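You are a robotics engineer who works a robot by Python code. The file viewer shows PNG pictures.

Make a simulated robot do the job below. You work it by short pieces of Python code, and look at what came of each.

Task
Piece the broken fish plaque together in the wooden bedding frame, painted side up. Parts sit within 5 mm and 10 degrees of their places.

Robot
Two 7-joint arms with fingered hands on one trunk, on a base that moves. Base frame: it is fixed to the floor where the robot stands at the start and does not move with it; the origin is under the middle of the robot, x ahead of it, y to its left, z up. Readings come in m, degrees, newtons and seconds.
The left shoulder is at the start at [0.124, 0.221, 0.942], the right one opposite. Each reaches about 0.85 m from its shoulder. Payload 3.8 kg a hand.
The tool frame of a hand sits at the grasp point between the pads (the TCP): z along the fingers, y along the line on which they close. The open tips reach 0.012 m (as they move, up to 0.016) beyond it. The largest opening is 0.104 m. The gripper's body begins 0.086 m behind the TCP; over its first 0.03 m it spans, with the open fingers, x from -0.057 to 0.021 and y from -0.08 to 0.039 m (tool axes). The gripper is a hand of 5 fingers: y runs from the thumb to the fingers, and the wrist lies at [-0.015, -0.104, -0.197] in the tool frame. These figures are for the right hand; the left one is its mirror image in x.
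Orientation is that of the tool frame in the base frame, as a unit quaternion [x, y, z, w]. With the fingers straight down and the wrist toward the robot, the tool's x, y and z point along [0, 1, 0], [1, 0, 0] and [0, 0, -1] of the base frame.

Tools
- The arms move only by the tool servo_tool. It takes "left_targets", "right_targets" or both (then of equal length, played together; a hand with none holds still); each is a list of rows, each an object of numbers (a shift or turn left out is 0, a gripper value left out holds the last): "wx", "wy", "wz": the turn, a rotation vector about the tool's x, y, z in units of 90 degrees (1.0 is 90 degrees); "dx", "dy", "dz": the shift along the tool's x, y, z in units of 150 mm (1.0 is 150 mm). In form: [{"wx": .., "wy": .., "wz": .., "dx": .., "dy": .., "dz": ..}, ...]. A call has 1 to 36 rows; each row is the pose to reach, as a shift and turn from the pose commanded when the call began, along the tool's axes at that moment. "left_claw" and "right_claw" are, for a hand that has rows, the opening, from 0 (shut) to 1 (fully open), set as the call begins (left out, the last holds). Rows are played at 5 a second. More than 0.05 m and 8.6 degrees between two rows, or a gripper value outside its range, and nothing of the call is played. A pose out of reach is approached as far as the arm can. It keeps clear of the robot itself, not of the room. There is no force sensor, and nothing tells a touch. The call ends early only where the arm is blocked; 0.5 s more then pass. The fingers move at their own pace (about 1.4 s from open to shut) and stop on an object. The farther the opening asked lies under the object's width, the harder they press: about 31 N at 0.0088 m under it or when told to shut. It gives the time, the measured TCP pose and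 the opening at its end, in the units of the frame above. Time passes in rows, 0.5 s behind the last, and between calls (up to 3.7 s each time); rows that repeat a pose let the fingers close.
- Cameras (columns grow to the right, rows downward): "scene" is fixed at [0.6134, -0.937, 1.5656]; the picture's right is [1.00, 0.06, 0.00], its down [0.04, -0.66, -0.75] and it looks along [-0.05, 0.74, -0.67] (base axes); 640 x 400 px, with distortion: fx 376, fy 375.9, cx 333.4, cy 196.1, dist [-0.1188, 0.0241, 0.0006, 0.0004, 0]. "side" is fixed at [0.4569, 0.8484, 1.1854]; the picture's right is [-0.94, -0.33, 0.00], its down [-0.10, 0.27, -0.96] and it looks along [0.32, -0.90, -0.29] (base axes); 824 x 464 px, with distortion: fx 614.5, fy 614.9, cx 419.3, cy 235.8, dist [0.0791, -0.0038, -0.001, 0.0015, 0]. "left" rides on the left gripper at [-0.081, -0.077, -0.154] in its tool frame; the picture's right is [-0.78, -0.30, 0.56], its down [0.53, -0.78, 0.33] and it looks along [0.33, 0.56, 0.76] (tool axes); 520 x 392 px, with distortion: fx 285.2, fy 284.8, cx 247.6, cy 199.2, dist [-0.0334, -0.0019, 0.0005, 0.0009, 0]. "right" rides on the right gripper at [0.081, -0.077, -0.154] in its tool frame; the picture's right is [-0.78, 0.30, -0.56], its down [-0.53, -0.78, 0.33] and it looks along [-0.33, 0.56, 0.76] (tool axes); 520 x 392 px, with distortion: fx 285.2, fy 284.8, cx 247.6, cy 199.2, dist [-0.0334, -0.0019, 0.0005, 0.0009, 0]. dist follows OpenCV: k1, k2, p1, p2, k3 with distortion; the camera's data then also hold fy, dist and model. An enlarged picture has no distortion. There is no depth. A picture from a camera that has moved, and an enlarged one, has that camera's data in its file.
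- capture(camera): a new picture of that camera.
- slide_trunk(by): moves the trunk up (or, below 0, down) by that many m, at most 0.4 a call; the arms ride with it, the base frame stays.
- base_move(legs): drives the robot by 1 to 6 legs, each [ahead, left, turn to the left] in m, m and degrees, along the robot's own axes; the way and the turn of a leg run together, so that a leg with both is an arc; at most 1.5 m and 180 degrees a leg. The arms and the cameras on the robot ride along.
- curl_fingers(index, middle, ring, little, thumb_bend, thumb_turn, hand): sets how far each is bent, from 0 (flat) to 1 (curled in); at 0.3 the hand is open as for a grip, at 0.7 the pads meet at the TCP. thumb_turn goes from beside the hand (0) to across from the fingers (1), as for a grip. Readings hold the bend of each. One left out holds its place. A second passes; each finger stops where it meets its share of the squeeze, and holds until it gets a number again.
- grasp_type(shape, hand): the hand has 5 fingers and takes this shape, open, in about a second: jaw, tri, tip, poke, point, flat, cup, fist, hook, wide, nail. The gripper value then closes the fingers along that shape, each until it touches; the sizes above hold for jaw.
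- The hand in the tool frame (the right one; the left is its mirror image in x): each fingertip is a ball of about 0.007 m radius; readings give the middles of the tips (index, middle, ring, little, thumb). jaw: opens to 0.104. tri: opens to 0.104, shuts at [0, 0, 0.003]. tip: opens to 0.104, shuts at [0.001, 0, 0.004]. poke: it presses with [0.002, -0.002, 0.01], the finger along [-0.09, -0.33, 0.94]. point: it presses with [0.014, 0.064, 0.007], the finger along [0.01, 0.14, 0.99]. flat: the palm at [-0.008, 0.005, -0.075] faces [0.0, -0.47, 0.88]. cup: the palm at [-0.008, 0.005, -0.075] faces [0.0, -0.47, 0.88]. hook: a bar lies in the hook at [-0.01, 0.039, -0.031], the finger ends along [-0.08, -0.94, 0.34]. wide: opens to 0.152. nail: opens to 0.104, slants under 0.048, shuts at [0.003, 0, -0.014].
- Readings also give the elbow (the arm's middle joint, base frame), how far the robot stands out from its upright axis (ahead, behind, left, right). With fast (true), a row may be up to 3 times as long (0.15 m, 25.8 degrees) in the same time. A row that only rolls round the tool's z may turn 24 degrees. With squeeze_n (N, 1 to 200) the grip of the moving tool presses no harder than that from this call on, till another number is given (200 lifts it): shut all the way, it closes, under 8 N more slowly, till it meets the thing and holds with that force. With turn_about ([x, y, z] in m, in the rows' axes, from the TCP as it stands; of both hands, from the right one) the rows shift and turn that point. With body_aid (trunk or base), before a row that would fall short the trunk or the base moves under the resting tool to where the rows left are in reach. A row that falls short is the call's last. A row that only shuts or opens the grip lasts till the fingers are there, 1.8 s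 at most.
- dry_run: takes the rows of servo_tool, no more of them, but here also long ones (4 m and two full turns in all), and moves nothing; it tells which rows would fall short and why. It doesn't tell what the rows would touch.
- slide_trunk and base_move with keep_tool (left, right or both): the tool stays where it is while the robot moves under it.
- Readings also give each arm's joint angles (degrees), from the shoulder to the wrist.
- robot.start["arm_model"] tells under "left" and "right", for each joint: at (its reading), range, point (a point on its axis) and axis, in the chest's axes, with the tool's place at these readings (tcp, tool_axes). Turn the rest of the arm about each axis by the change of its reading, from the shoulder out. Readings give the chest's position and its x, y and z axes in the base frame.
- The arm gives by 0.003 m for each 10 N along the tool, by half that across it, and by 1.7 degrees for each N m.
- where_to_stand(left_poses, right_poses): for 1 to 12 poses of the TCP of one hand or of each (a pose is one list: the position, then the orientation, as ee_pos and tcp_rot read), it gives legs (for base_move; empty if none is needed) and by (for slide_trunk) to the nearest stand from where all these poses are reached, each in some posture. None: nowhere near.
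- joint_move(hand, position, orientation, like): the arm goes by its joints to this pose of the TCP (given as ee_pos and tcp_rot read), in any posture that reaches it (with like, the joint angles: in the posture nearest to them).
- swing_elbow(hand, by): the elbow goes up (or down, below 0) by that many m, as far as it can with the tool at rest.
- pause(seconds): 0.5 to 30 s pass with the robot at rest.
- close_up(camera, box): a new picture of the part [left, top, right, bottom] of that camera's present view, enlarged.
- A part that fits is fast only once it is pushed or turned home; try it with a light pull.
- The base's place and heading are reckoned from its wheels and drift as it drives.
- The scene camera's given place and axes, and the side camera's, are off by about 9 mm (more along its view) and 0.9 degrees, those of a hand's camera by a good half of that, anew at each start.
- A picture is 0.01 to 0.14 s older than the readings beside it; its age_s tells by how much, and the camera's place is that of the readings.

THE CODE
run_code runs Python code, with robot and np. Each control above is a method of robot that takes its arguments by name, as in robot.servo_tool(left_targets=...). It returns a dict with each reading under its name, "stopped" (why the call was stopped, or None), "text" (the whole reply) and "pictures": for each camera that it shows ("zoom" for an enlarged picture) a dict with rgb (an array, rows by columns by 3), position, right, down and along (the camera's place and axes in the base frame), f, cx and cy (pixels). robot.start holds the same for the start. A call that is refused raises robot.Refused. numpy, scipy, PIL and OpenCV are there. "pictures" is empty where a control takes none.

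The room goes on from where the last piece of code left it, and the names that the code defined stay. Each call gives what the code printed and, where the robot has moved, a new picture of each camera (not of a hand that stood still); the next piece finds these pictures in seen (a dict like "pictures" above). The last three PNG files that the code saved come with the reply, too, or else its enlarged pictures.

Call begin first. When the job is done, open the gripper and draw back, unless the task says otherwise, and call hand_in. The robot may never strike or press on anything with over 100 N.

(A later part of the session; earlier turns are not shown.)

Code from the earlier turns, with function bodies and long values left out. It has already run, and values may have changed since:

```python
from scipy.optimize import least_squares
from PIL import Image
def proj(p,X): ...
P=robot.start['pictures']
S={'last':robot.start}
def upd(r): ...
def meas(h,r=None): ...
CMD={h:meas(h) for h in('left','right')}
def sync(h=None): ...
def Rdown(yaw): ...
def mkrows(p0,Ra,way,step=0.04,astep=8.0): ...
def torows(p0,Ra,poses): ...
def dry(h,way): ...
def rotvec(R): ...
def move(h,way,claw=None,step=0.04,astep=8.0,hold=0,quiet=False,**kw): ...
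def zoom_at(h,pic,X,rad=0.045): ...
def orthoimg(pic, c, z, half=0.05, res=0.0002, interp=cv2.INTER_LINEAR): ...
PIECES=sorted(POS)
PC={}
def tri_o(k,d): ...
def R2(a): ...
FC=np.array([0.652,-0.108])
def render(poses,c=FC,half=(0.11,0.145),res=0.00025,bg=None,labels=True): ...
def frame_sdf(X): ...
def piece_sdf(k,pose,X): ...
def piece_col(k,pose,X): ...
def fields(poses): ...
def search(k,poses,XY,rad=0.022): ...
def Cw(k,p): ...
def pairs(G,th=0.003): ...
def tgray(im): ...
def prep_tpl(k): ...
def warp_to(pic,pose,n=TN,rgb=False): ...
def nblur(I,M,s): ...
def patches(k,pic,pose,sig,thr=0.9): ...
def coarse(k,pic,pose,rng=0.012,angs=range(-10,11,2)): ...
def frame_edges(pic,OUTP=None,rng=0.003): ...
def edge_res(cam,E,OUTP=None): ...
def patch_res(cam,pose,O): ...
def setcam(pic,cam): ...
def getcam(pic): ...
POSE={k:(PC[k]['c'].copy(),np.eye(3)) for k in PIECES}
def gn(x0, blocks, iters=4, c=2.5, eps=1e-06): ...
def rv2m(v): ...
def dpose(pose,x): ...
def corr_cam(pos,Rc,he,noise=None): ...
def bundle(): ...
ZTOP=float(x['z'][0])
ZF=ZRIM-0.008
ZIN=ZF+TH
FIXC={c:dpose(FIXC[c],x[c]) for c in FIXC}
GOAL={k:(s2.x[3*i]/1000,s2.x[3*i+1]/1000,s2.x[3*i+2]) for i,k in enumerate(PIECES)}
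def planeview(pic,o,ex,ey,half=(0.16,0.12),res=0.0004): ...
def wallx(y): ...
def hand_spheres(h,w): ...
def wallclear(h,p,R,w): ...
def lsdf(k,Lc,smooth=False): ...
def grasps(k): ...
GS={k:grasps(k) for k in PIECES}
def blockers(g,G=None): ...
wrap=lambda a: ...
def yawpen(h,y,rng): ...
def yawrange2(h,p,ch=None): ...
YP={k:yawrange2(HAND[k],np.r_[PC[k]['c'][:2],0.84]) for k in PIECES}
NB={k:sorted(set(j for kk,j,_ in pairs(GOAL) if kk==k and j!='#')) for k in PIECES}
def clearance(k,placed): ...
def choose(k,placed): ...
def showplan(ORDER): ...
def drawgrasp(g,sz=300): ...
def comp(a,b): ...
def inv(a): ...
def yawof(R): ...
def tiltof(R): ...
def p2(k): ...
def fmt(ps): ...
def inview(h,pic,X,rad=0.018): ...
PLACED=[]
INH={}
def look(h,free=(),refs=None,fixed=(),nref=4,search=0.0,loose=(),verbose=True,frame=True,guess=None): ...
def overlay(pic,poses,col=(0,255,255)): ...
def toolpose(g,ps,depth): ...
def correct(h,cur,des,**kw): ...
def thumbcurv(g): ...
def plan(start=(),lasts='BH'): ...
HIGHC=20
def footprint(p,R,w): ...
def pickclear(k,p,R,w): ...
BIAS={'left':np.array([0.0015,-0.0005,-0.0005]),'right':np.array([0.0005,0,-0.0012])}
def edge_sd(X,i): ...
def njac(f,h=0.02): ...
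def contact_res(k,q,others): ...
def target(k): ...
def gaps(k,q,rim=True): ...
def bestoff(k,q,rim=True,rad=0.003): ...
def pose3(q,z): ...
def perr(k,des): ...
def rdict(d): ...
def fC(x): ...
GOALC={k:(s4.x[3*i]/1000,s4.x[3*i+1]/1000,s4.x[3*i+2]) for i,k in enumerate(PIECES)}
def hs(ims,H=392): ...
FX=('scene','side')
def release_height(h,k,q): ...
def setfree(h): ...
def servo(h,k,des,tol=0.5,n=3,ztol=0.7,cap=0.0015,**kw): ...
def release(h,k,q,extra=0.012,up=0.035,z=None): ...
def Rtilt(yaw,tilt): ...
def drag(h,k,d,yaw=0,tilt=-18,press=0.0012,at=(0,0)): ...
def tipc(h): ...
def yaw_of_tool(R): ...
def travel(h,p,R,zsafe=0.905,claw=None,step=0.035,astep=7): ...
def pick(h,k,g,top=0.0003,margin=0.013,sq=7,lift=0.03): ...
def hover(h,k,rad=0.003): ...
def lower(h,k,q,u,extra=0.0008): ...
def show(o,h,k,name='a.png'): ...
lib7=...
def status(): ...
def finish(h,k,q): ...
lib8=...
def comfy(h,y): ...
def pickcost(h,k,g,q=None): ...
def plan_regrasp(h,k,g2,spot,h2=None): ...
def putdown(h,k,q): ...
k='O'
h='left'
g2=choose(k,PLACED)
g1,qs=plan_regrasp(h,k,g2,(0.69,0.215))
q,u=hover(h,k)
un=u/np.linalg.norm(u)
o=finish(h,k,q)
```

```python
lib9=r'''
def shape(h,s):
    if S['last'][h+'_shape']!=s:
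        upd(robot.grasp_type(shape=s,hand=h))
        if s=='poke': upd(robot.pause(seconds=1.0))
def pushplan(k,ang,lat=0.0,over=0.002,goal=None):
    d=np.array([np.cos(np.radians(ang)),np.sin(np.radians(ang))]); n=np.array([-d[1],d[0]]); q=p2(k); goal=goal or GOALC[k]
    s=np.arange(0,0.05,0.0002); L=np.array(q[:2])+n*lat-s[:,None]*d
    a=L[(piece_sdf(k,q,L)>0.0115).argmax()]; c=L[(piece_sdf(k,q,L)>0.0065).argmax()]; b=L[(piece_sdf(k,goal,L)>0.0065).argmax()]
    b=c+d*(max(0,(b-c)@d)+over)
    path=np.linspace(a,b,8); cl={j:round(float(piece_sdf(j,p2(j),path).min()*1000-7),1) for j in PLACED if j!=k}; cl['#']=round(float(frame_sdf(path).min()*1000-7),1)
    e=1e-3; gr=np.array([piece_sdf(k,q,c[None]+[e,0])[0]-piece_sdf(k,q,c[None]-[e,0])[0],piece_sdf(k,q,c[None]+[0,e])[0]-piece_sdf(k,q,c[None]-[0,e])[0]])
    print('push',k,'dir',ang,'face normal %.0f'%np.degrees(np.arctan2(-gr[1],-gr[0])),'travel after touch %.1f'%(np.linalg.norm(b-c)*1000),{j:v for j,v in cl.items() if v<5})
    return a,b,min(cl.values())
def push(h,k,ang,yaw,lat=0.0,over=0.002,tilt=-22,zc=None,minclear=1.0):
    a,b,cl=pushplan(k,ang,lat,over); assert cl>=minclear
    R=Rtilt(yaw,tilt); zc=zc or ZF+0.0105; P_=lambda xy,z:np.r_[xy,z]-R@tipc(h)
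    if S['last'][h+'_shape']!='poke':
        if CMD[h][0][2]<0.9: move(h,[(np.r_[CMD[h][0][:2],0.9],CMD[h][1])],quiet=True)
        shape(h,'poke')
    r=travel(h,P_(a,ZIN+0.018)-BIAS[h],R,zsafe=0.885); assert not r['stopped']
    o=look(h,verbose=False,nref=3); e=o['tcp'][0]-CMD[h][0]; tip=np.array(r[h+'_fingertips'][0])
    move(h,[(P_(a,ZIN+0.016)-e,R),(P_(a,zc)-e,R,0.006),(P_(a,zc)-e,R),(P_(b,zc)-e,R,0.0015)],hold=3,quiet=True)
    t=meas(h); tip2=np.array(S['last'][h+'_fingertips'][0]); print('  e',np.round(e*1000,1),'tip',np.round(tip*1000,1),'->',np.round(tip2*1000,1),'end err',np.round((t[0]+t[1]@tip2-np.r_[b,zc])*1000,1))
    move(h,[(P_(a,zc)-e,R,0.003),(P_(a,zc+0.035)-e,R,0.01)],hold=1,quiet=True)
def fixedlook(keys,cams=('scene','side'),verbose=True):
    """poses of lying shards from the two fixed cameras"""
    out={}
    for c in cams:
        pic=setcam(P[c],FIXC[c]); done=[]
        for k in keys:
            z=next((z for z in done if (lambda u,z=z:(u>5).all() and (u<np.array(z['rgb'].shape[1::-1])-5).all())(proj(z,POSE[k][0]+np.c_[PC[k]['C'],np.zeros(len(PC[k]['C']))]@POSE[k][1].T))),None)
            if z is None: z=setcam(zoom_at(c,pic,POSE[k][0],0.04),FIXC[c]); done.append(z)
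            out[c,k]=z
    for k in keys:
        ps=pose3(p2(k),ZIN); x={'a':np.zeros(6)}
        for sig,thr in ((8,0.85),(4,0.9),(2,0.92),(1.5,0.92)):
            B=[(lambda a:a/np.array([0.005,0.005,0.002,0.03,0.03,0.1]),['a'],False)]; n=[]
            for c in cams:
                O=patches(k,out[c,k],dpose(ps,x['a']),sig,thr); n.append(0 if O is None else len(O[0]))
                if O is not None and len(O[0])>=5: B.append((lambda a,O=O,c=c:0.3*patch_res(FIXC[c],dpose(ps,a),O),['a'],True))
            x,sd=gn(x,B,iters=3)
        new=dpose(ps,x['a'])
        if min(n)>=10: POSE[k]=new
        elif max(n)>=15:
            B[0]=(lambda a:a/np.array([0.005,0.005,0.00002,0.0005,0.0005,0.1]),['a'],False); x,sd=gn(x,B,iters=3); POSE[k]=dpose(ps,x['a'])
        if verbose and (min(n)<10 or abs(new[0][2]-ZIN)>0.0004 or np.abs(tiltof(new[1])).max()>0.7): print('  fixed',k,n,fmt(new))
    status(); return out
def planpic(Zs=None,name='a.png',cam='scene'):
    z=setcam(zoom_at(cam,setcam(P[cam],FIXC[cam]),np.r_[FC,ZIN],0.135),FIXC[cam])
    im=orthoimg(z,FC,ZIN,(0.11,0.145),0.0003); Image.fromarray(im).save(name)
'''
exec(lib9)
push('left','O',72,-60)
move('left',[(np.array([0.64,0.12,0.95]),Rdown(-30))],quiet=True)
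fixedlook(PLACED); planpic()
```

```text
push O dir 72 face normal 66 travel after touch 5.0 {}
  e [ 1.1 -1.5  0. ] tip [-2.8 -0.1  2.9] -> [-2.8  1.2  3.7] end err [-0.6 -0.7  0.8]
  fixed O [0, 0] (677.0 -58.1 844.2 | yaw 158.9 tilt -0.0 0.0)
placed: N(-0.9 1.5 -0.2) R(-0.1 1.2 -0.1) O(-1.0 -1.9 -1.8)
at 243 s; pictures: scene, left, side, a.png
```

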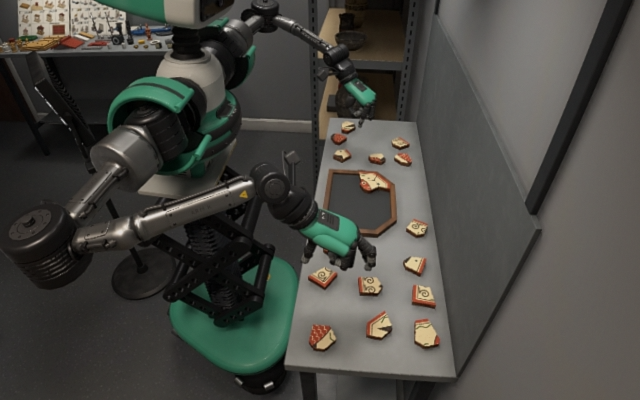

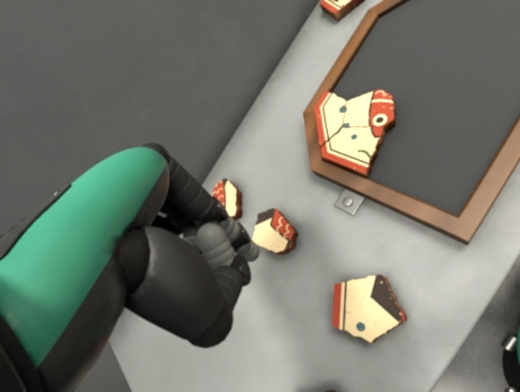

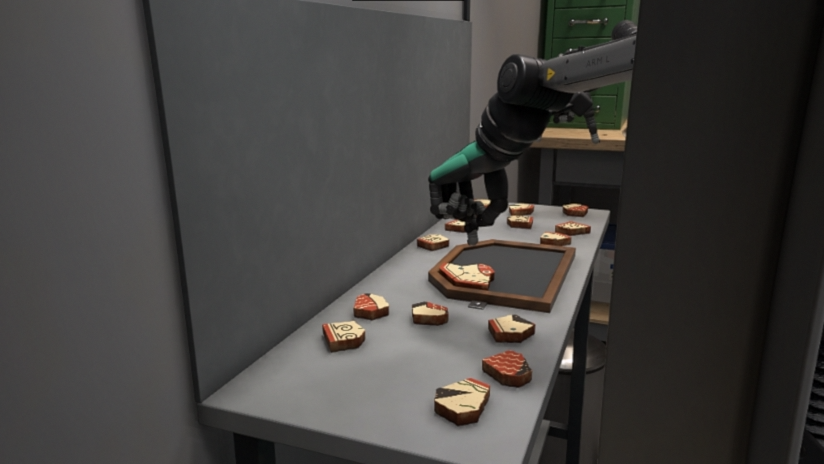

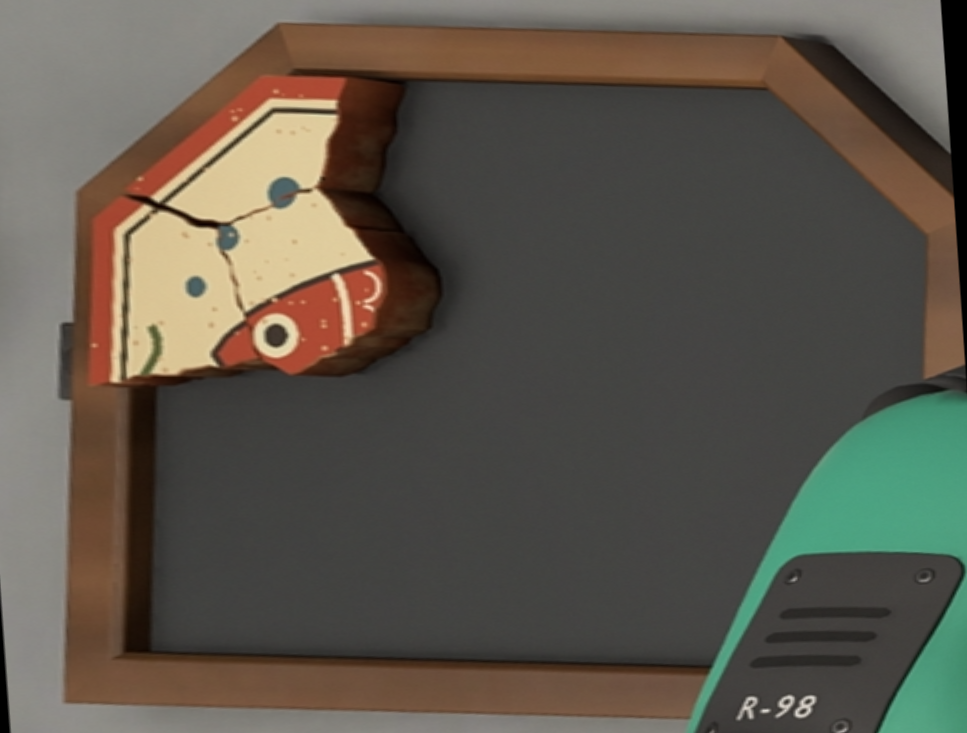

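```python
lib9=lib9.replace("        ps=pose3(p2(k),ZIN); x={'a':np.zeros(6)}\n","        ps=pose3(p2(k),ZIN); x={'a':np.zeros(6)}\n        mx,pq=max((coarse(k,out[c,k],ps,rng=0.006,angs=range(-6,7,3)) for c in cams),key=lambda t:t[0])\n        if mx>0.7: ps=pq\n"); exec(lib9)
PARK={'right':(np.array([0.47,-0.60,0.96]),Rdown(-10)),'left':(np.array([0.50,0.30,0.96]),Rdown(10))}
print(dry('right',[PARK['right']])['text'])
move('right',[PARK['right']])
fixedlook(PLACED)
for j in PLACED: print(j,rdict(gaps(j,p2(j))))
k='I'; h='right'
for g in sorted(GS[k],key=lambda g:g['tot']+(HIGHC if g['blk']&set(PLACED) else 0))[:3]+sorted([g for g in GS[k] if pickcost(h,k,g)<100],key=lambda g:g['cost'])[:6]:
    p,R=toolpose(g,POSE[k],0.003)
    print(wrap(g['phi']),int(wrap(g['phi']+GOAL[k][2])),int(g['cost']),int(g['tot']),g['how'],''.join(g['blk']),np.round(g['ang']),round(g['s']*1000),round(g['w']*1000),round(wallclear(h,p,R,g['w']+0.011)*1000,1))
```

```text
every row is in reach
right fingertips at the last pose, as now bent (base frame): [[0.529, -0.603, 0.956], [0.527, -0.62, 0.955], [0.459, -0.624, 1.014], [0.457, -0.635, 1.021], [0.411, -0.59, 0.957]]
right t 244.6 pos [ 0.468  -0.5999  0.9603] err mm [-2.   0.1  0.3] rot [0.2 0.1 0. ] w 0.1019 q [101.8, 140.1, -97.6, 136.5, 79.3, -54.0, 8.4]
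placed: N(-0.9 1.5 -0.2) R(-0.1 1.2 -0.1) O(-0.3 2.3 -0.2)
N {'R': 1.0, 'O': -0.5, '#0': -0.6, '#1': 0.5}
R {'N': 1.0, 'O': -0.4, '#1': 0.2, '#2': 1.1}
O {'N': -0.5, 'R': -0.4}
104 90 13 29 RG P [ 2.  2. -5.] -3 62 -51.1
104 90 13 29 RG P [2. 2. 1.] -2 62 -50.1
96 82 14 30 RG P [-6. -6. -4.] 2 63 -29.2
-56 -69 69 99 drag POB [ 27. -12.  11.] 0 65 4.6
-56 -69 76 113 drag POB [22. -6. 19.] -1 65 5.5
at 245 s; pictures: scene, right, side, 872_zoom.png, 873_zoom.png
```

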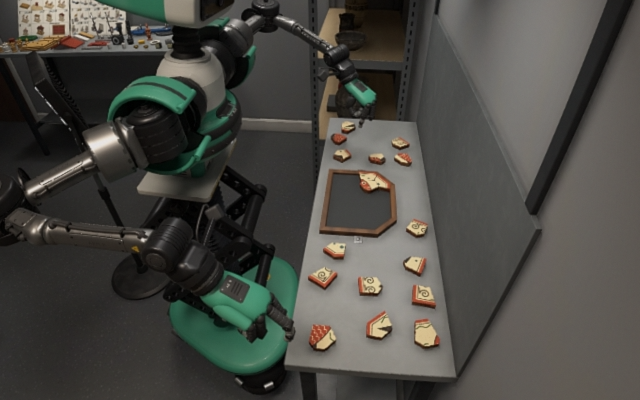

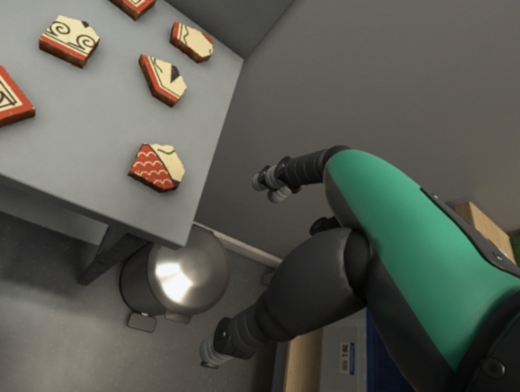

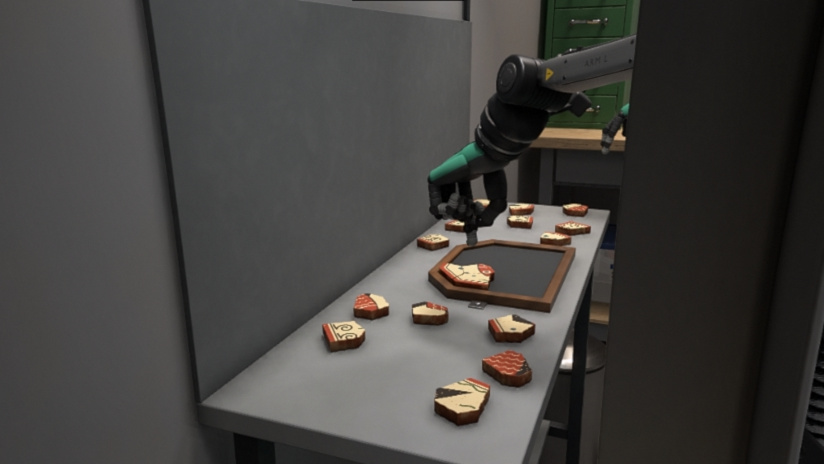

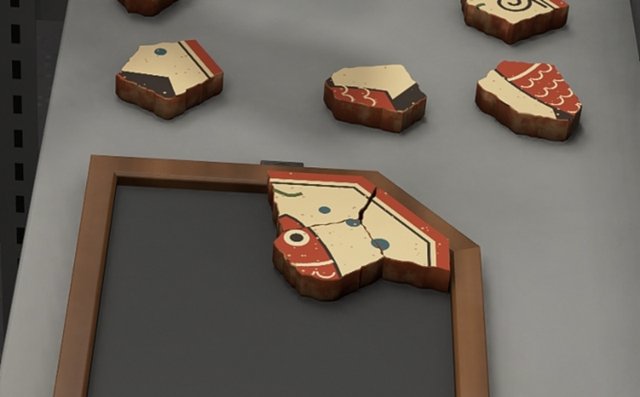

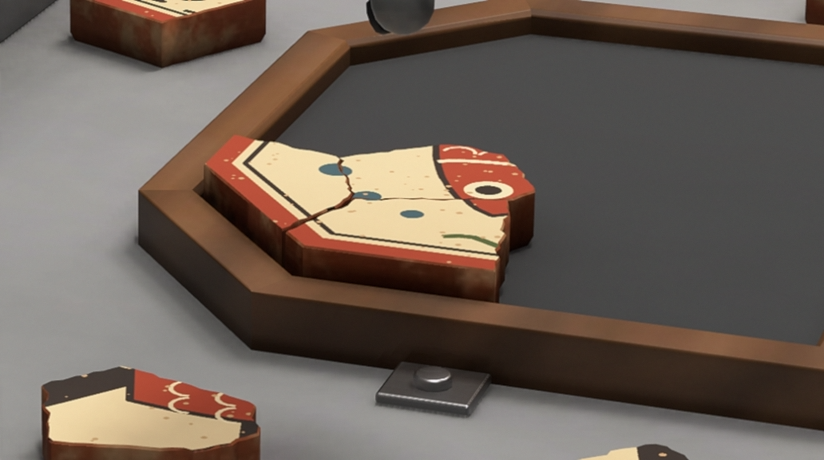

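```python
libA=r'''
def target(k,gap=0.45):
    oth={j:p2(j) for j in PLACED if j!=k and j in NB[k]}; g0=np.array([GOALC[k][0]*1000,GOALC[k][1]*1000,GOALC[k][2]])
    def f(x):
        W=Cw(k,(x[0]/1000,x[1]/1000,x[2]))[::2]
        return np.concatenate([np.minimum(0,frame_sdf(W)*1000-0.4)]+[np.minimum(0,piece_sdf(j,q,W)*1000-gap) for j,q in oth.items()]+[(x-g0)*np.array([0.5,0.5,0.6])])
    s=least_squares(f,g0,jac=njac(f),max_nfev=25); return (s.x[0]/1000,s.x[1]/1000,s.x[2])
def drag(h,k,d,yaw=0,tilt=-18,press=0.0026,at=(0,0)):
    R=Rtilt(yaw,tilt); c=POSE[k][0]+np.r_[at,0]; P_=lambda dz:c+[0,0,0.007+dz]-R@tipc(h)
    if S['last'][h+'_shape']!='poke':
        if CMD[h][0][2]<0.9: move(h,[(np.r_[CMD[h][0][:2],0.9],CMD[h][1])],quiet=True)
        move(h,[CMD[h]],squeeze_n=25,quiet=True); shape(h,'poke')
    r=travel(h,P_(0.012)-BIAS[h],R,zsafe=0.89); assert not r['stopped']
    print(' tip',S['last'][h+'_fingertips'][0],'q',S['last'][h+'_joint angles'])
    o=look(h,loose=[k],nref=3,verbose=False); e=o['tcp'][0]-CMD[h][0]
    move(h,[(P_(-press)-e,R,0.004)],hold=2,quiet=True)
    o=look(h,loose=[k],nref=2,verbose=False); print(' defl',(o['tcp'][0]-CMD[h][0]-e)*1000,S['last'][h+'_fingertips'][0])
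    r=move(h,[(CMD[h][0]+np.r_[d,-0.0007],R,0.004)],hold=2,quiet=True); print(' end',(meas(h)[0]-CMD[h][0]-e)*1000,r[h+'_fingertips'][0])
    move(h,[(CMD[h][0]+[0,0,0.05],R,0.012)],hold=1,quiet=True)
    POSE[k]=(POSE[k][0]+np.r_[d,0]*0.5,POSE[k][1])
def refind(k,rng=0.025,cam='scene',z=None):
    zz=setcam(zoom_at(cam,setcam(P[cam],FIXC[cam]),POSE[k][0],0.07),FIXC[cam])
    mx,ps=coarse(k,zz,pose3(p2(k),z or ZTOP),rng=rng,angs=range(-40,41,4)); print(' refind',k,round(mx,2),fmt(ps))
    if mx>0.7: POSE[k]=ps
    return mx
'''
exec(libA)
move('left',[PARK['left']],quiet=True)
print(dry('right',[(POSE['I'][0]+[0,0,0.012],Rtilt(-15,-18))])['text'])
drag('right','I',(-0.03,0),yaw=-15,at=(-0.003,0))
move('right',[((0.66,-0.58,0.95),Rdown(-10))],quiet=True,hold=1)
o=look('right',loose=['I'],search=0.022); show(o,'right','I')
```

```text
every row is in reach
right fingertips at the last pose, as now bent (base frame): [[0.848, -0.535, 0.862], [0.844, -0.552, 0.861], [0.762, -0.546, 0.897], [0.756, -0.556, 0.903], [0.737, -0.514, 0.826]]
 tip [0.0017, 0.0005, 0.0026] q [93.5, 71.0, -116.0, 96.5, 17.9, -36.0, 90.3]
 defl [-1.4299  0.8904  2.2392] [0.0017, 0.0005, 0.0026]
 end [-3.1806  0.2797 -0.5282] [0.0027, 0.0002, 0.0033]
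 look right rms 0.26 camfix [ 0.8 -0.6 -0.9 -0.3 -0.4 -0.3] sd [0.18 0.23 0.11] n {'riI': 79, 'riE': 88, 'riH': 80, 'riC': 73}
   tcp-cmd [0.1 1.6 0.2] [-0.08 -0.3   0.06] I(787.4 -527.7 836.2 | yaw -0.8 tilt 0.0 -0.0) sd 0.14
at 260 s; pictures: scene, right, left, side, a.png
```

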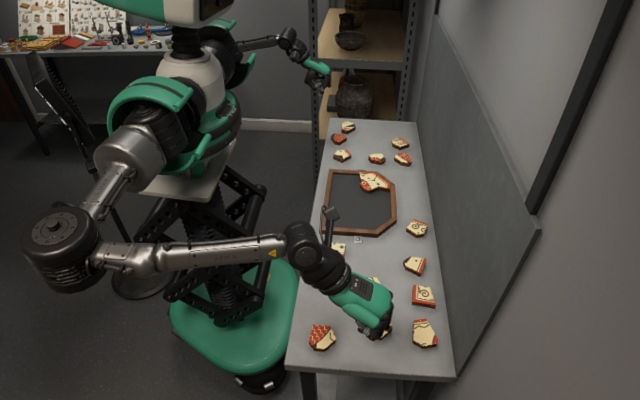

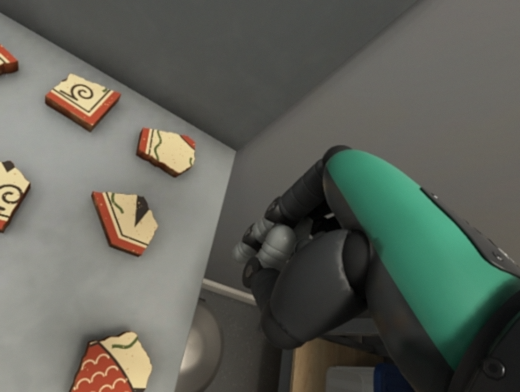

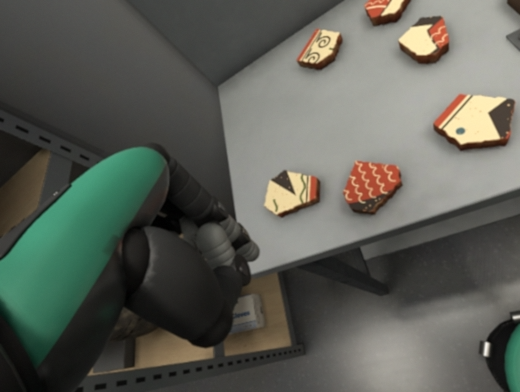

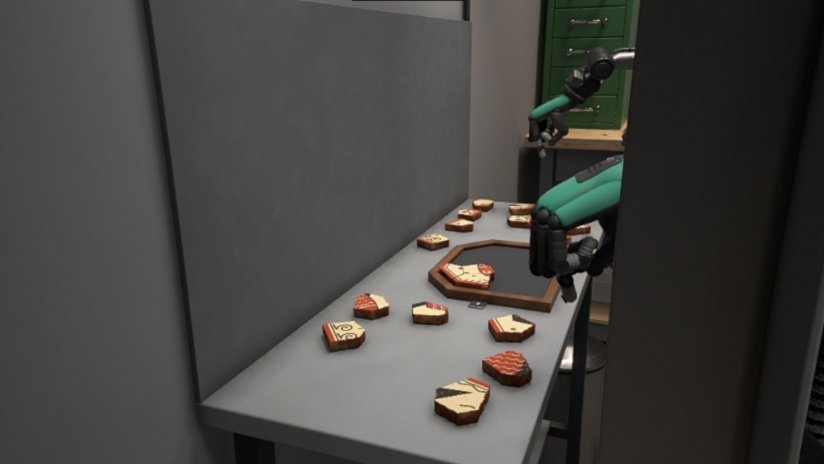

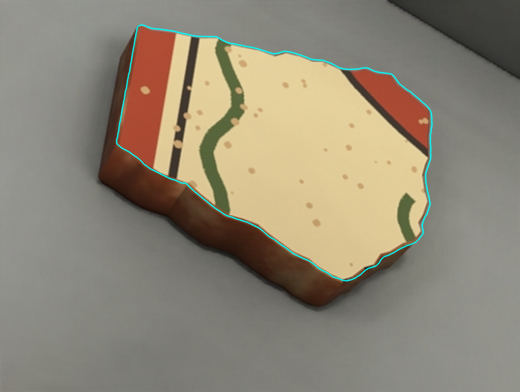

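```python
def grasps2(k,smax=16):
    out=[]; ys=np.linspace(0.049,0,99); lat=np.arange(-0.030,0.03001,0.001)
    for phi in range(0,360,4):
        ey=np.array([np.cos(np.radians(phi)),np.sin(np.radians(phi))]); ex=np.array([-ey[1],ey[0]]); prof=[]
        for sg in (1,-1):
            G=lat[:,None,None]*ex+sg*ys[None,:,None]*ey; s=lsdf(k,G,True)-0.007
            j=(s<0).argmax(1); ok=(s<0).any(1)&(j>0); j=np.clip(j,1,None); ii=np.arange(len(lat))
            y=ys[j-1]+(ys[j]-ys[j-1])*s[ii,j-1]/(s[ii,j-1]-s[ii,j]+1e-12); y[~ok]=np.nan; prof.append(y)
        yf,yt=prof; sl=lambda y,i:np.degrees(np.arctan((y[i+2]-y[i-2])/0.004))
        for i in range(30-smax,31+smax):
            a=np.array([[sl(yf,i-9+o),sl(yf,i+9+o),sl(yt,i+o)] for o in(-2,-1,0,1,2)])
            if np.isnan(a).any() or np.abs(a).max()>33: continue
            y1,y2,y3=yf[i-9],yf[i+9],yt[i]; w=(y1+y2)/2+y3-0.014
            g=dict(k=k,phi=phi,c=lat[i]*ex+((y1+y2)/2-y3)/2*ey,w=w,ang=a[2],amax=np.abs(a).max(),s=lat[i],tips=np.array([lat[i-9]*ex+y1*ey,lat[i+9]*ex+y2*ey,lat[i]*ex-y3*ey]),ey=ey)
            g['cv']=thumbcurv(g)
            g['cost']=np.abs(a).max(0)@np.array([0.3,0.3,0.4])+0.4*np.abs(a).max()+0.25*abs((a[2,0]+a[2,1])/2+a[2,2])+0.7*abs(lat[i])*1000+abs(y1-y2)*1000+14*max(0,g['cv'][2]-0.6)
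            out.append(g)
    return out
def toolpose(g,ps,depth):
    Rl=Rdown(g['phi'])@rv2m(np.radians([g.get('tx',0),g.get('ty',0),0]))
    return comp(ps,(np.r_[g['c'],-depth]-Rl@np.array([0,0,0.0035]),Rl))
def leanopts(h,k,n=6,yr=(-100,85)):
    out=[]
    for g in grasps2(k):
        y=wrap(g['phi']+p2(k)[2])
        if not yr[0]<=y<=yr[1]: continue
        best=None
        for ty in (0,-4,4,-8,8,-12,12,-16,16):
            gg=dict(g,ty=ty); p,R=toolpose(gg,POSE[k],0.004); wc=wallclear(h,p,R,g['w']+0.011)
            if wc>0.006: best=(g['cost']+abs(ty)*1.0,gg,wc); break
        if best: out.append(best)
    out.sort(key=lambda t:t[0]); seen_=[]
    for c,g,wc in out:
        if any(abs(wrap(g['phi']-s))<6 for s in seen_): continue
        seen_.append(g['phi']); print(' ',h,k,'phi',wrap(g['phi']),'ty',g['ty'],'s',round(g['s']*1000),'cost',int(g['cost']),np.round(g['ang']),'w',round(g['w']*1000),'wall',round(wc*1000))
        if len(seen_)>=n: break
    return out
LO={}
for kk in 'IHFG': LO[kk]=leanopts('right',kk,4)
LO['Fl']=leanopts('left','F',3); LO['P']=leanopts('left','P',3)
```

```text
right I phi -76 ty 12 s -1 cost 13 [ 9.  1. -2.] w 62 wall 6
  right I phi -68 ty 8 s 0 cost 21 [  8.   9. -10.] w 63 wall 7
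  right I phi -60 ty 4 s 2 cost 41 [ 21. -11. -15.] w 65 wall 8
  right I phi -84 ty 16 s -1 cost 29 [16. -3.  5.] w 62 wall 7
  right H phi 84 ty -8 s 8 cost 13 [-2.  3. -4.] w 47 wall 7
  right H phi 76 ty -12 s 8 cost 17 [ 3. -7.  5.] w 47 wall 7
  right H phi 68 ty -8 s 13 cost 33 [ -6. -14.  11.] w 49 wall 7
  right H phi -88 ty 16 s -11 cost 27 [ 11.  10. -12.] w 48 wall 7
  right F phi -64 ty 8 s -3 cost 45 [11. -8. 27.] w 53 wall 6
  right F phi -56 ty 4 s -9 cost 50 [18.  7. 21.] w 47 wall 8
  right F phi 48 ty -16 s 16 cost 39 [-15. -16.   3.] w 46 wall 7
  right F phi -76 ty 16 s 0 cost 42 [-6. -4.  6.] w 59 wall 9
  right G phi 72 ty 0 s 8 cost 28 [-9. -8. -1.] w 39 wall 6
  right G phi 84 ty -4 s 2 cost 26 [  3.   4. -14.] w 43 wall 9
  right G phi -44 ty 0 s -4 cost 36 [ -5. -22.  -4.] w 50 wall 9
  right G phi -36 ty 0 s -6 cost 38 [ -9. -14. -17.] w 50 wall 6
  left F phi 60 ty -8 s 1 cost 12 [-2. -3. -6.] w 50 wall 6
  left F phi 52 ty 0 s 10 cost 27 [-11. -11.  -3.] w 47 wall 7
  left F phi 68 ty -12 s 5 cost 25 [  5.   4. -14.] w 50 wall 8
  left P phi 16 ty 0 s 9 cost 17 [-3.  2.  5.] w 50 wall 6
  left P phi -100 ty 12 s 6 cost 14 [-1.  4. -3.] w 54 wall 18
  left P phi 80 ty -12 s 3 cost 14 [ 3. -9.  1.] w 52 wall 8
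at 260 s; pictures: none, as the robot has not moved
```

```python
ZLY={}
lib7=lib7.replace("ZIN if k in PLACED else ZTOP","ZIN if k in PLACED else ZLY.get(k,ZTOP)").replace("    wo=g['w']+margin\n","    wo=g['w']+margin\n    if S['last'][h+'_shape']!='tri':\n        assert CMD[h][0][2]>0.87 and wallclear(h,*CMD[h],0.104)>0.005\n        shape(h,'tri')\n"); exec(lib7)
def pickclear(k,p,R,w):
    F=footprint(p,R,w); out={j:piece_sdf(j,p2(j),F).min()-0.0075 for j in PIECES if j!=k and j not in INH and np.linalg.norm(POSE[j][0][:2]-p[:2])<0.11}
    f=frame_sdf(F); out['#']=(np.maximum(f,-f-0.016)-0.0075).min()
    return {j:round(v*1000) for j,v in out.items() if v<0.010}
def putdown(h,k,q,z=None):
    z=z or ZTOP; ZLY[k]=z
    des=pose3(q,z+0.022); pc,Rc=correct(h,POSE[k],des); r=travel(h,pc,Rc); assert not r['stopped']
    o=look(h,free=[k],search=0.005,nref=3,verbose=False); setfree(h); print('  hover',perr(k,des),r[h+'_joint angles'])
    o=servo(h,k,pose3(q,z+0.0003),tol=3,n=2,ztol=0.9,nref=3)
    return release(h,k,q,z=z)
k='I'; h='right'
g=[g for c,g,wc in LO['I'] if g['phi']==284][0]
p,R=toolpose(g,POSE[k],0.0042); print(dry(h,[(p+[-0.02,0,0.06],R),(p,R)])['text'])
o=pick(h,k,g,top=-0.0007,margin=0.011); show(o,h,k)
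```

```text
every row is in reach
right fingertips at the last pose, as now bent (base frame): [[0.788, -0.526, 0.831], [0.767, -0.528, 0.878], [0.749, -0.528, 0.883], [0.736, -0.529, 0.886], [0.782, -0.524, 0.875]]
pick I yaw -77 w 62.0 wall 6 {}
  hover err [-0.5 -2.3 -2.3] (787.5 -527.6 836.2 | yaw -0.8 tilt -0.0 -0.1) 56 q [95.1, 56.5, -110.8, 86.8, 50.6, -74.4, 124.1]
  at grasp err [ 0.9  0.8 -0.2]
  at grasp err [-0.2 -0.5  0.6]
  at grasp err [-0.1  0.6  0.2]
  lifted (789.2 -525.1 866.6 | yaw -1.0 tilt -0.4 -0.4) inh [2.1 0.4 0.3] w 0.0575 n 47 [[10.0, 35.0, 4.0], [-8.0, 34.0, 4.0], [-0.0, -36.0, 3.0]]
at 272 s; pictures: scene, right, side, a.png
```

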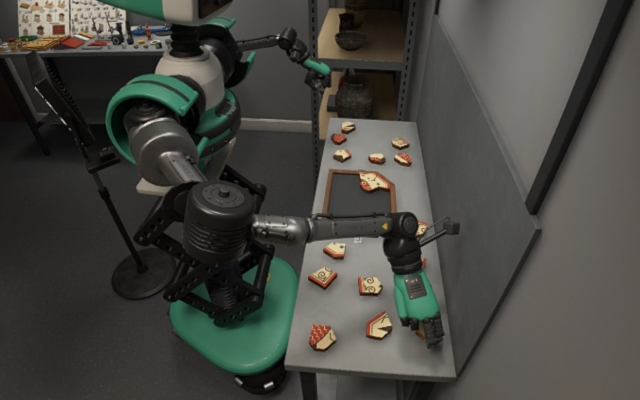

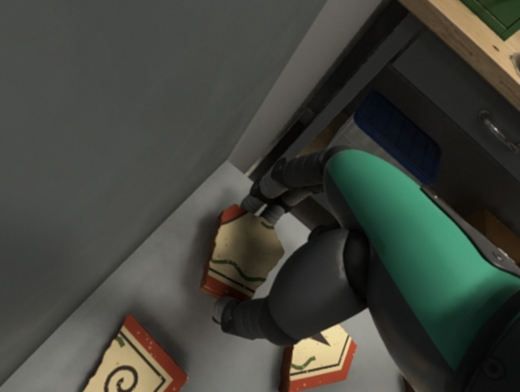

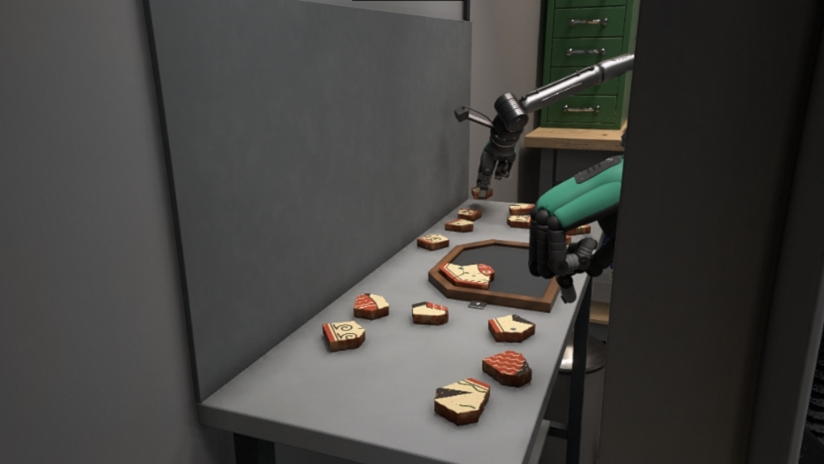

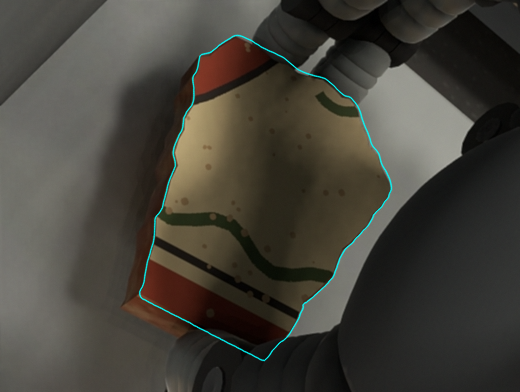

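```python
o=putdown(h,k,(0.632,-0.15,35),z=ZIN); show(o,h,k)
PARK['left']=(np.array([0.60,0.27,0.96]),Rdown(-20))
PARK['right']=(np.array([0.50,-0.58,0.96]),Rdown(0))
def park(h):
    r=travel(h,*PARK[h],zsafe=0.92)
park('right')
g=min([g for g in GS[k] if not g['blk']&set(PLACED) and -100<wrap(g['phi']+GOAL[k][2])<45],key=lambda g:g['cost']); print(wrap(g['phi']),g['cost'],g['ang'])
```

```text
hover (array([-1.2466,  1.6518, -0.3926]), array([ 1.5876, -0.5501, -0.5494])) [93.5, 24.0, -111.0, 117.0, 45.7, -93.2, 144.4]
  servo I err [ 0.1 -2.   1.3] [ 0.3 -0.1 -0. ] n [63, None, None] rms 0.30 sd 0.20 defl [ 0.1 -2.   1.2] inh [ 2.3  0.2 -0.6] {}
  servo I err [0.  0.9 0.1] [ 0.2 -0.1 -0. ] n [62, None, None] rms 0.29 sd 0.20 defl [ 0.1 -0.6  1. ] inh [ 2.3  0.2 -0.6] {}
 look right rms 0.28 camfix [-0.4 -0.4  0.3  0.3 -0.1  0.8] sd [0.16 0.19 0.1 ] n {'riI': 67, 'riO': 71, 'riR': 54, 'riF': 83, 'ri#2': 24, 'ri#5': 24, 'wide': 68}
   tcp-cmd [-0.  -0.1 -0.4] [ 0.39 -0.06  0.25] I(631.8 -149.1 844.4 | yaw 35.2 tilt 0.2 -0.2) sd 0.19
  released I (array([-0.2041,  0.8926,  0.2876]), array([ 0.2228, -0.2187,  0.1635]))
-80 10.20618821185986 [ 4.0914 -1.8755  1.3867]
at 283 s; pictures: scene, right, side, a.png
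```

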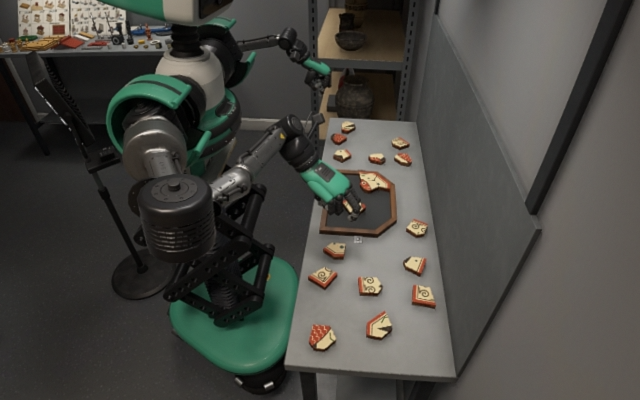

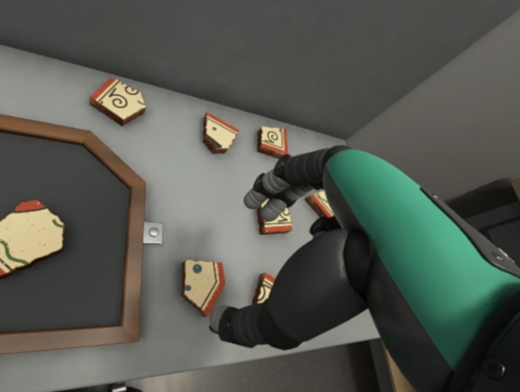

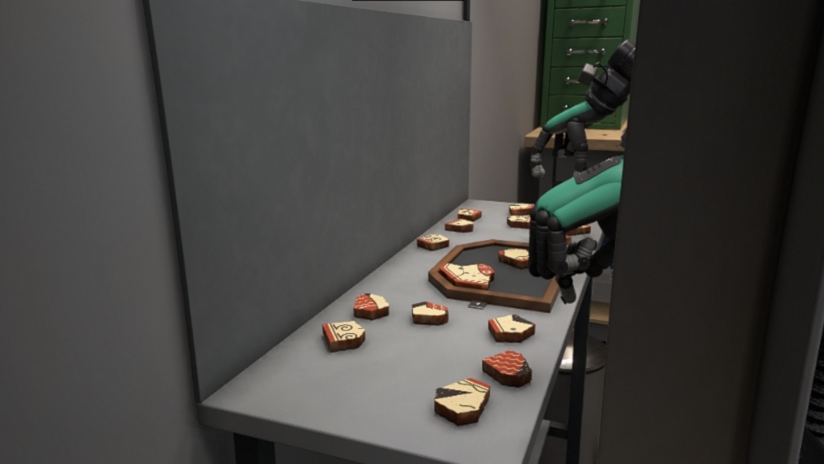

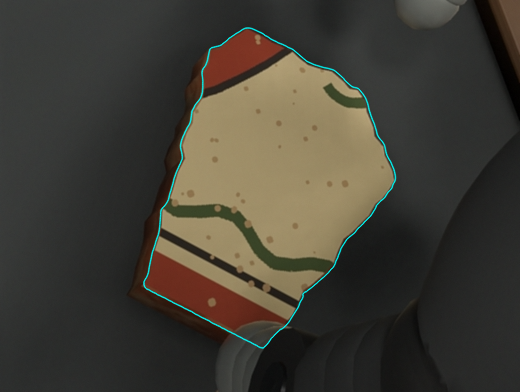

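```python
print({c:v.get('age_s') for c,v in seen.items()})
c=robot.capture(camera='scene'); print(c['text'],c['pictures']['scene']['age_s'],meas('right')[0],CMD['right'][0])
Image.fromarray(c['pictures']['scene']['rgb']).save('a.png')
```

```text
{'scene': 0.023, 'right': 0.021, 'left': 0.038, 'side': 0.023}
taken 0.023 [ 0.5911 -0.2909  0.9603] [ 0.5  -0.58  0.96]
at 283 s; pictures: a.png
```

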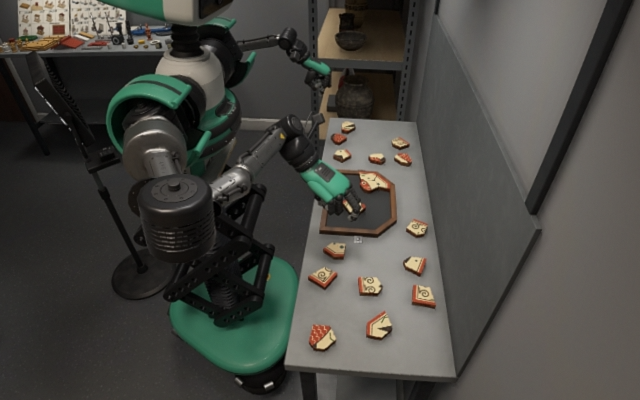

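```python
print(S['last']['text'][:600]); print([l for l in S['last']['text'].split('\n') if 'right' in l][-6:]); print({k:v for k,v in S['last'].items() if k not in robot.start})
```

```text
time: 283.4
left_ee_pos: [0.5002, 0.3008, 0.9622]
left_tcp_rot: [0.644, 0.765, -0.002, 0.001]
left_gripper_width: 0.0
left_shape: poke
left_bend: [0.71, 0.93, 0.95, 0.96, 1.0, 1.0]
left_fingertips: [[-0.0028, 0.0012, 0.0037], [0.0089, -0.0038, -0.0466], [0.0251, -0.0068, -0.0546], [0.037, -0.0083, -0.0604], [-0.006, -0.003, -0.0418]]
left_joint angles: [122.0, 134.9, -111.9, 143.5, 64.0, -68.3, 21.6]
left_elbow: [0.0762, 0.3266, 1.0964]
right_ee_pos: [0.5911, -0.2909, 0.9603]
right_tcp_rot: [0.851, 0.521, 0.053, -0.031]
right_gripper_width: 0.0672
right_shape: tri
right_bend: [0.44, 0.44, 0.95
['right_bend: [0.44, 0.44, 0.95, 0.96, 0.44, 0.99]', 'right_fingertips: [[0.0079, 0.0413, 0.004], [-0.008, 0.0416, 0.0043], [-0.0253, -0.007, -0.0554], [-0.0358, -0.0077, -0.0613], [0.0004, -0.0413, 0.003]]', 'right_joint angles: [107.1, 64.4, -108.4, 144.0, 48.7, -87.4, 112.5]', 'right_elbow: [0.3903, -0.5922, 1.2068]', 'right hand out of reach, approached as far as the arm can: row 10 (row 10: joint 4 at its end (1 is at the shoulder); short by 0.029 m and 3.0 degrees)', "right joints allow a turn about the tool's z of: [60.0, 0.0]"]
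{'right hand out of reach, approached as far as the arm can': 'row 10 (row 10: joint 4 at its end (1 is at the shoulder); short by 0.029 m and 3.0 degrees)', "right joints allow a turn about the tool's z of": [60.0, 0.0]}
at 283 s; pictures: none, as the robot has not moved
```

```python
class Short(Exception): pass
def move(h,way,claw=None,step=0.04,astep=8.0,hold=0,quiet=False,**kw):
    p0,Ra=CMD[h]
    poses=mkrows(p0,Ra,way,step,astep)
    poses+= [poses[-1]]*hold
    first=True; r=None
    while poses:
        chunk,poses=poses[:36],poses[36:]
        p0,Ra=CMD[h]
        a={h+'_targets':torows(p0,Ra,chunk)}
        if claw is not None and first: a[h+'_claw']=float(claw)
        a.update(kw); first=False
        r=upd(robot.servo_tool(**a))
        CMD[h]=chunk[-1]
        odd={k:v for k,v in r.items() if k not in robot.start and 'joints allow' not in k}
        pm,Rm=meas(h)
        if r['stopped'] or any('reach' in k or 'short' in str(v) for k,v in odd.items()) or np.linalg.norm(pm-CMD[h][0])>0.012:
            print('SHORT',r['stopped'],odd,pm,CMD[h][0]); sync(h); BIAS[h]=np.zeros(3); raise Short()
        if odd: print('note',odd)
    e=pm-CMD[h][0]; ea=np.degrees(rotvec(Rm@CMD[h][1].T))
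    if not quiet: print(h,'t',r['time'],'pos',pm,'err mm',np.round(e*1000,1),'rot',np.round(ea,1),'w',r[h+'_gripper_width'],'q',r[h+'_joint angles'])
    return r
r=upd(robot.slide_trunk(by=0.05)); sync(); BIAS={h:np.zeros(3) for h in BIAS}; print(r['chest position'],r['chest axes'],CMD['left'][0],CMD['right'][0])
PARK={'right':(np.array([0.53,-0.60,0.92]),Rdown(0)),'left':(np.array([0.56,0.33,0.93]),Rdown(-10))}
move('right',[((0.62,-0.33,0.93),Rdown(0)),PARK['right']])
move('left',[((0.60,0.27,0.93),Rdown(-20))])
h='left'
o=pick(h,k,g)
q,u=hover(h,k)
o=lower(h,k,q,u); show(o,h,k)
```

```text
[0.1859, -0.1195, 1.2385] [[0.9983, 0.0005, -0.0581], [-0.0005, 1.0, 0.0], [0.0581, 0.0001, 0.9983]] [0.5026 0.2989 1.0094] [ 0.5893 -0.2893  1.0085]
right t 287.6 pos [ 0.5322 -0.6021  0.923 ] err mm [ 2.2 -2.1  3. ] rot [-0.6 -0.1 -0.2] w 0.0672 q [35.7, 117.2, -70.9, 120.7, 74.7, -12.9, 24.2]
left t 289.1 pos [0.5976 0.2697 0.9301] err mm [-2.4 -0.3  0.1] rot [ 0.4 -0.2 -0.1] w 0.0 q [52.4, 100.1, -72.3, 118.2, 84.3, -29.9, 0.5]
pick I yaw -45 w 61.9 wall 158 {}
  hover err [-0.9 -2.4 -1.3] (631.7 -149.1 844.4 | yaw 35.1 tilt 0.1 -0.1) 69 q [57.0, 33.1, -79.1, 107.6, 39.6, -57.3, 32.5]
  at grasp err [1.3 3.7 0.9]
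  at grasp err [ 0.4  1.4 -0.2]
  at grasp err [ 0.4 -0.  -0.8]
  lifted (631.8 -148.5 875.3 | yaw 34.0 tilt -0.2 -0.3) inh [-1.1 -0.8 -0.7] w 0.0574 n 58 [[-9.0, 34.0, 4.0], [9.0, 34.0, 5.0], [-0.0, -38.0, 3.0]]
target I [-1.3     0.6    -0.2303] need 4.2 rim off [-2.5 -1.5] clr 1.8 {'N': 0.6, 'O': 0.4, '#0': 0.4}
  hover (array([-2.2539, -0.7571, -0.8431]), array([ 0.214 , -0.2203,  0.114 ])) inh [-1.2 -0.8 -0.7] q [59.9, 47.9, -75.9, 97.4, 95.9, -57.7, -54.4] rms 0.32 {}
  servo I err [-0.8 -1.5  0.7] [-0.6  0.4  1.2] n [47, 0, 13] rms 0.31 sd 0.13 defl [-0.3 -1.6  0.8] inh [-1.7 -0.9 -0.5] {}
  servo I err [0.8 0.1 0.8] [ 0.3  0.3 -1. ] n [46, 0, 14] rms 0.33 sd 0.10 defl [ 0.1 -1.1  1.2] inh [-1.3 -0.8 -0.7] {}
  servo I err [-2.   1.4  0.7] [-0.2 -0.3  0. ] n [48, 0, 15] rms 0.36 sd 0.13 defl [-2.   1.4  0.7] inh [-1.3 -0.8 -0.8] {}
  servo I err [ 0.2  0.4 -0.7] [-0.1 -0.3 -0. ] n [47, 0, 14] rms 0.33 sd 0.13 defl [-1.   1.2 -0.2] inh [-1.3 -0.9 -0.8] {}
  servo I err [-0.2  1.2  0.8] [-0.1 -0.2 -0. ] n [48, 0, 14] rms 0.31 sd 0.12 defl [-0.7  1.8  0.7] inh [-1.2 -0.8 -0.7] {}
  servo I err [-0.8 -0.2 -0.2] [-0.1 -0.3 -0. ] n [48, 0, 14] rms 0.33 sd 0.12 defl [-1.2  0.7  0.4] inh [-1.2 -0.8 -0.7] {}
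  servo I err [ 0.3  1.  -0.4] [-0.1 -0.3  0. ] n [48, 0, 14] rms 0.32 sd 0.13 defl [-0.5  1.5 -0.1] inh [-1.2 -0.9 -0.8] {}
  gaps {'N': 0.2, 'O': 0.6, '#0': -0.6}
at 309 s; pictures: scene, right, left, side, a.png
```

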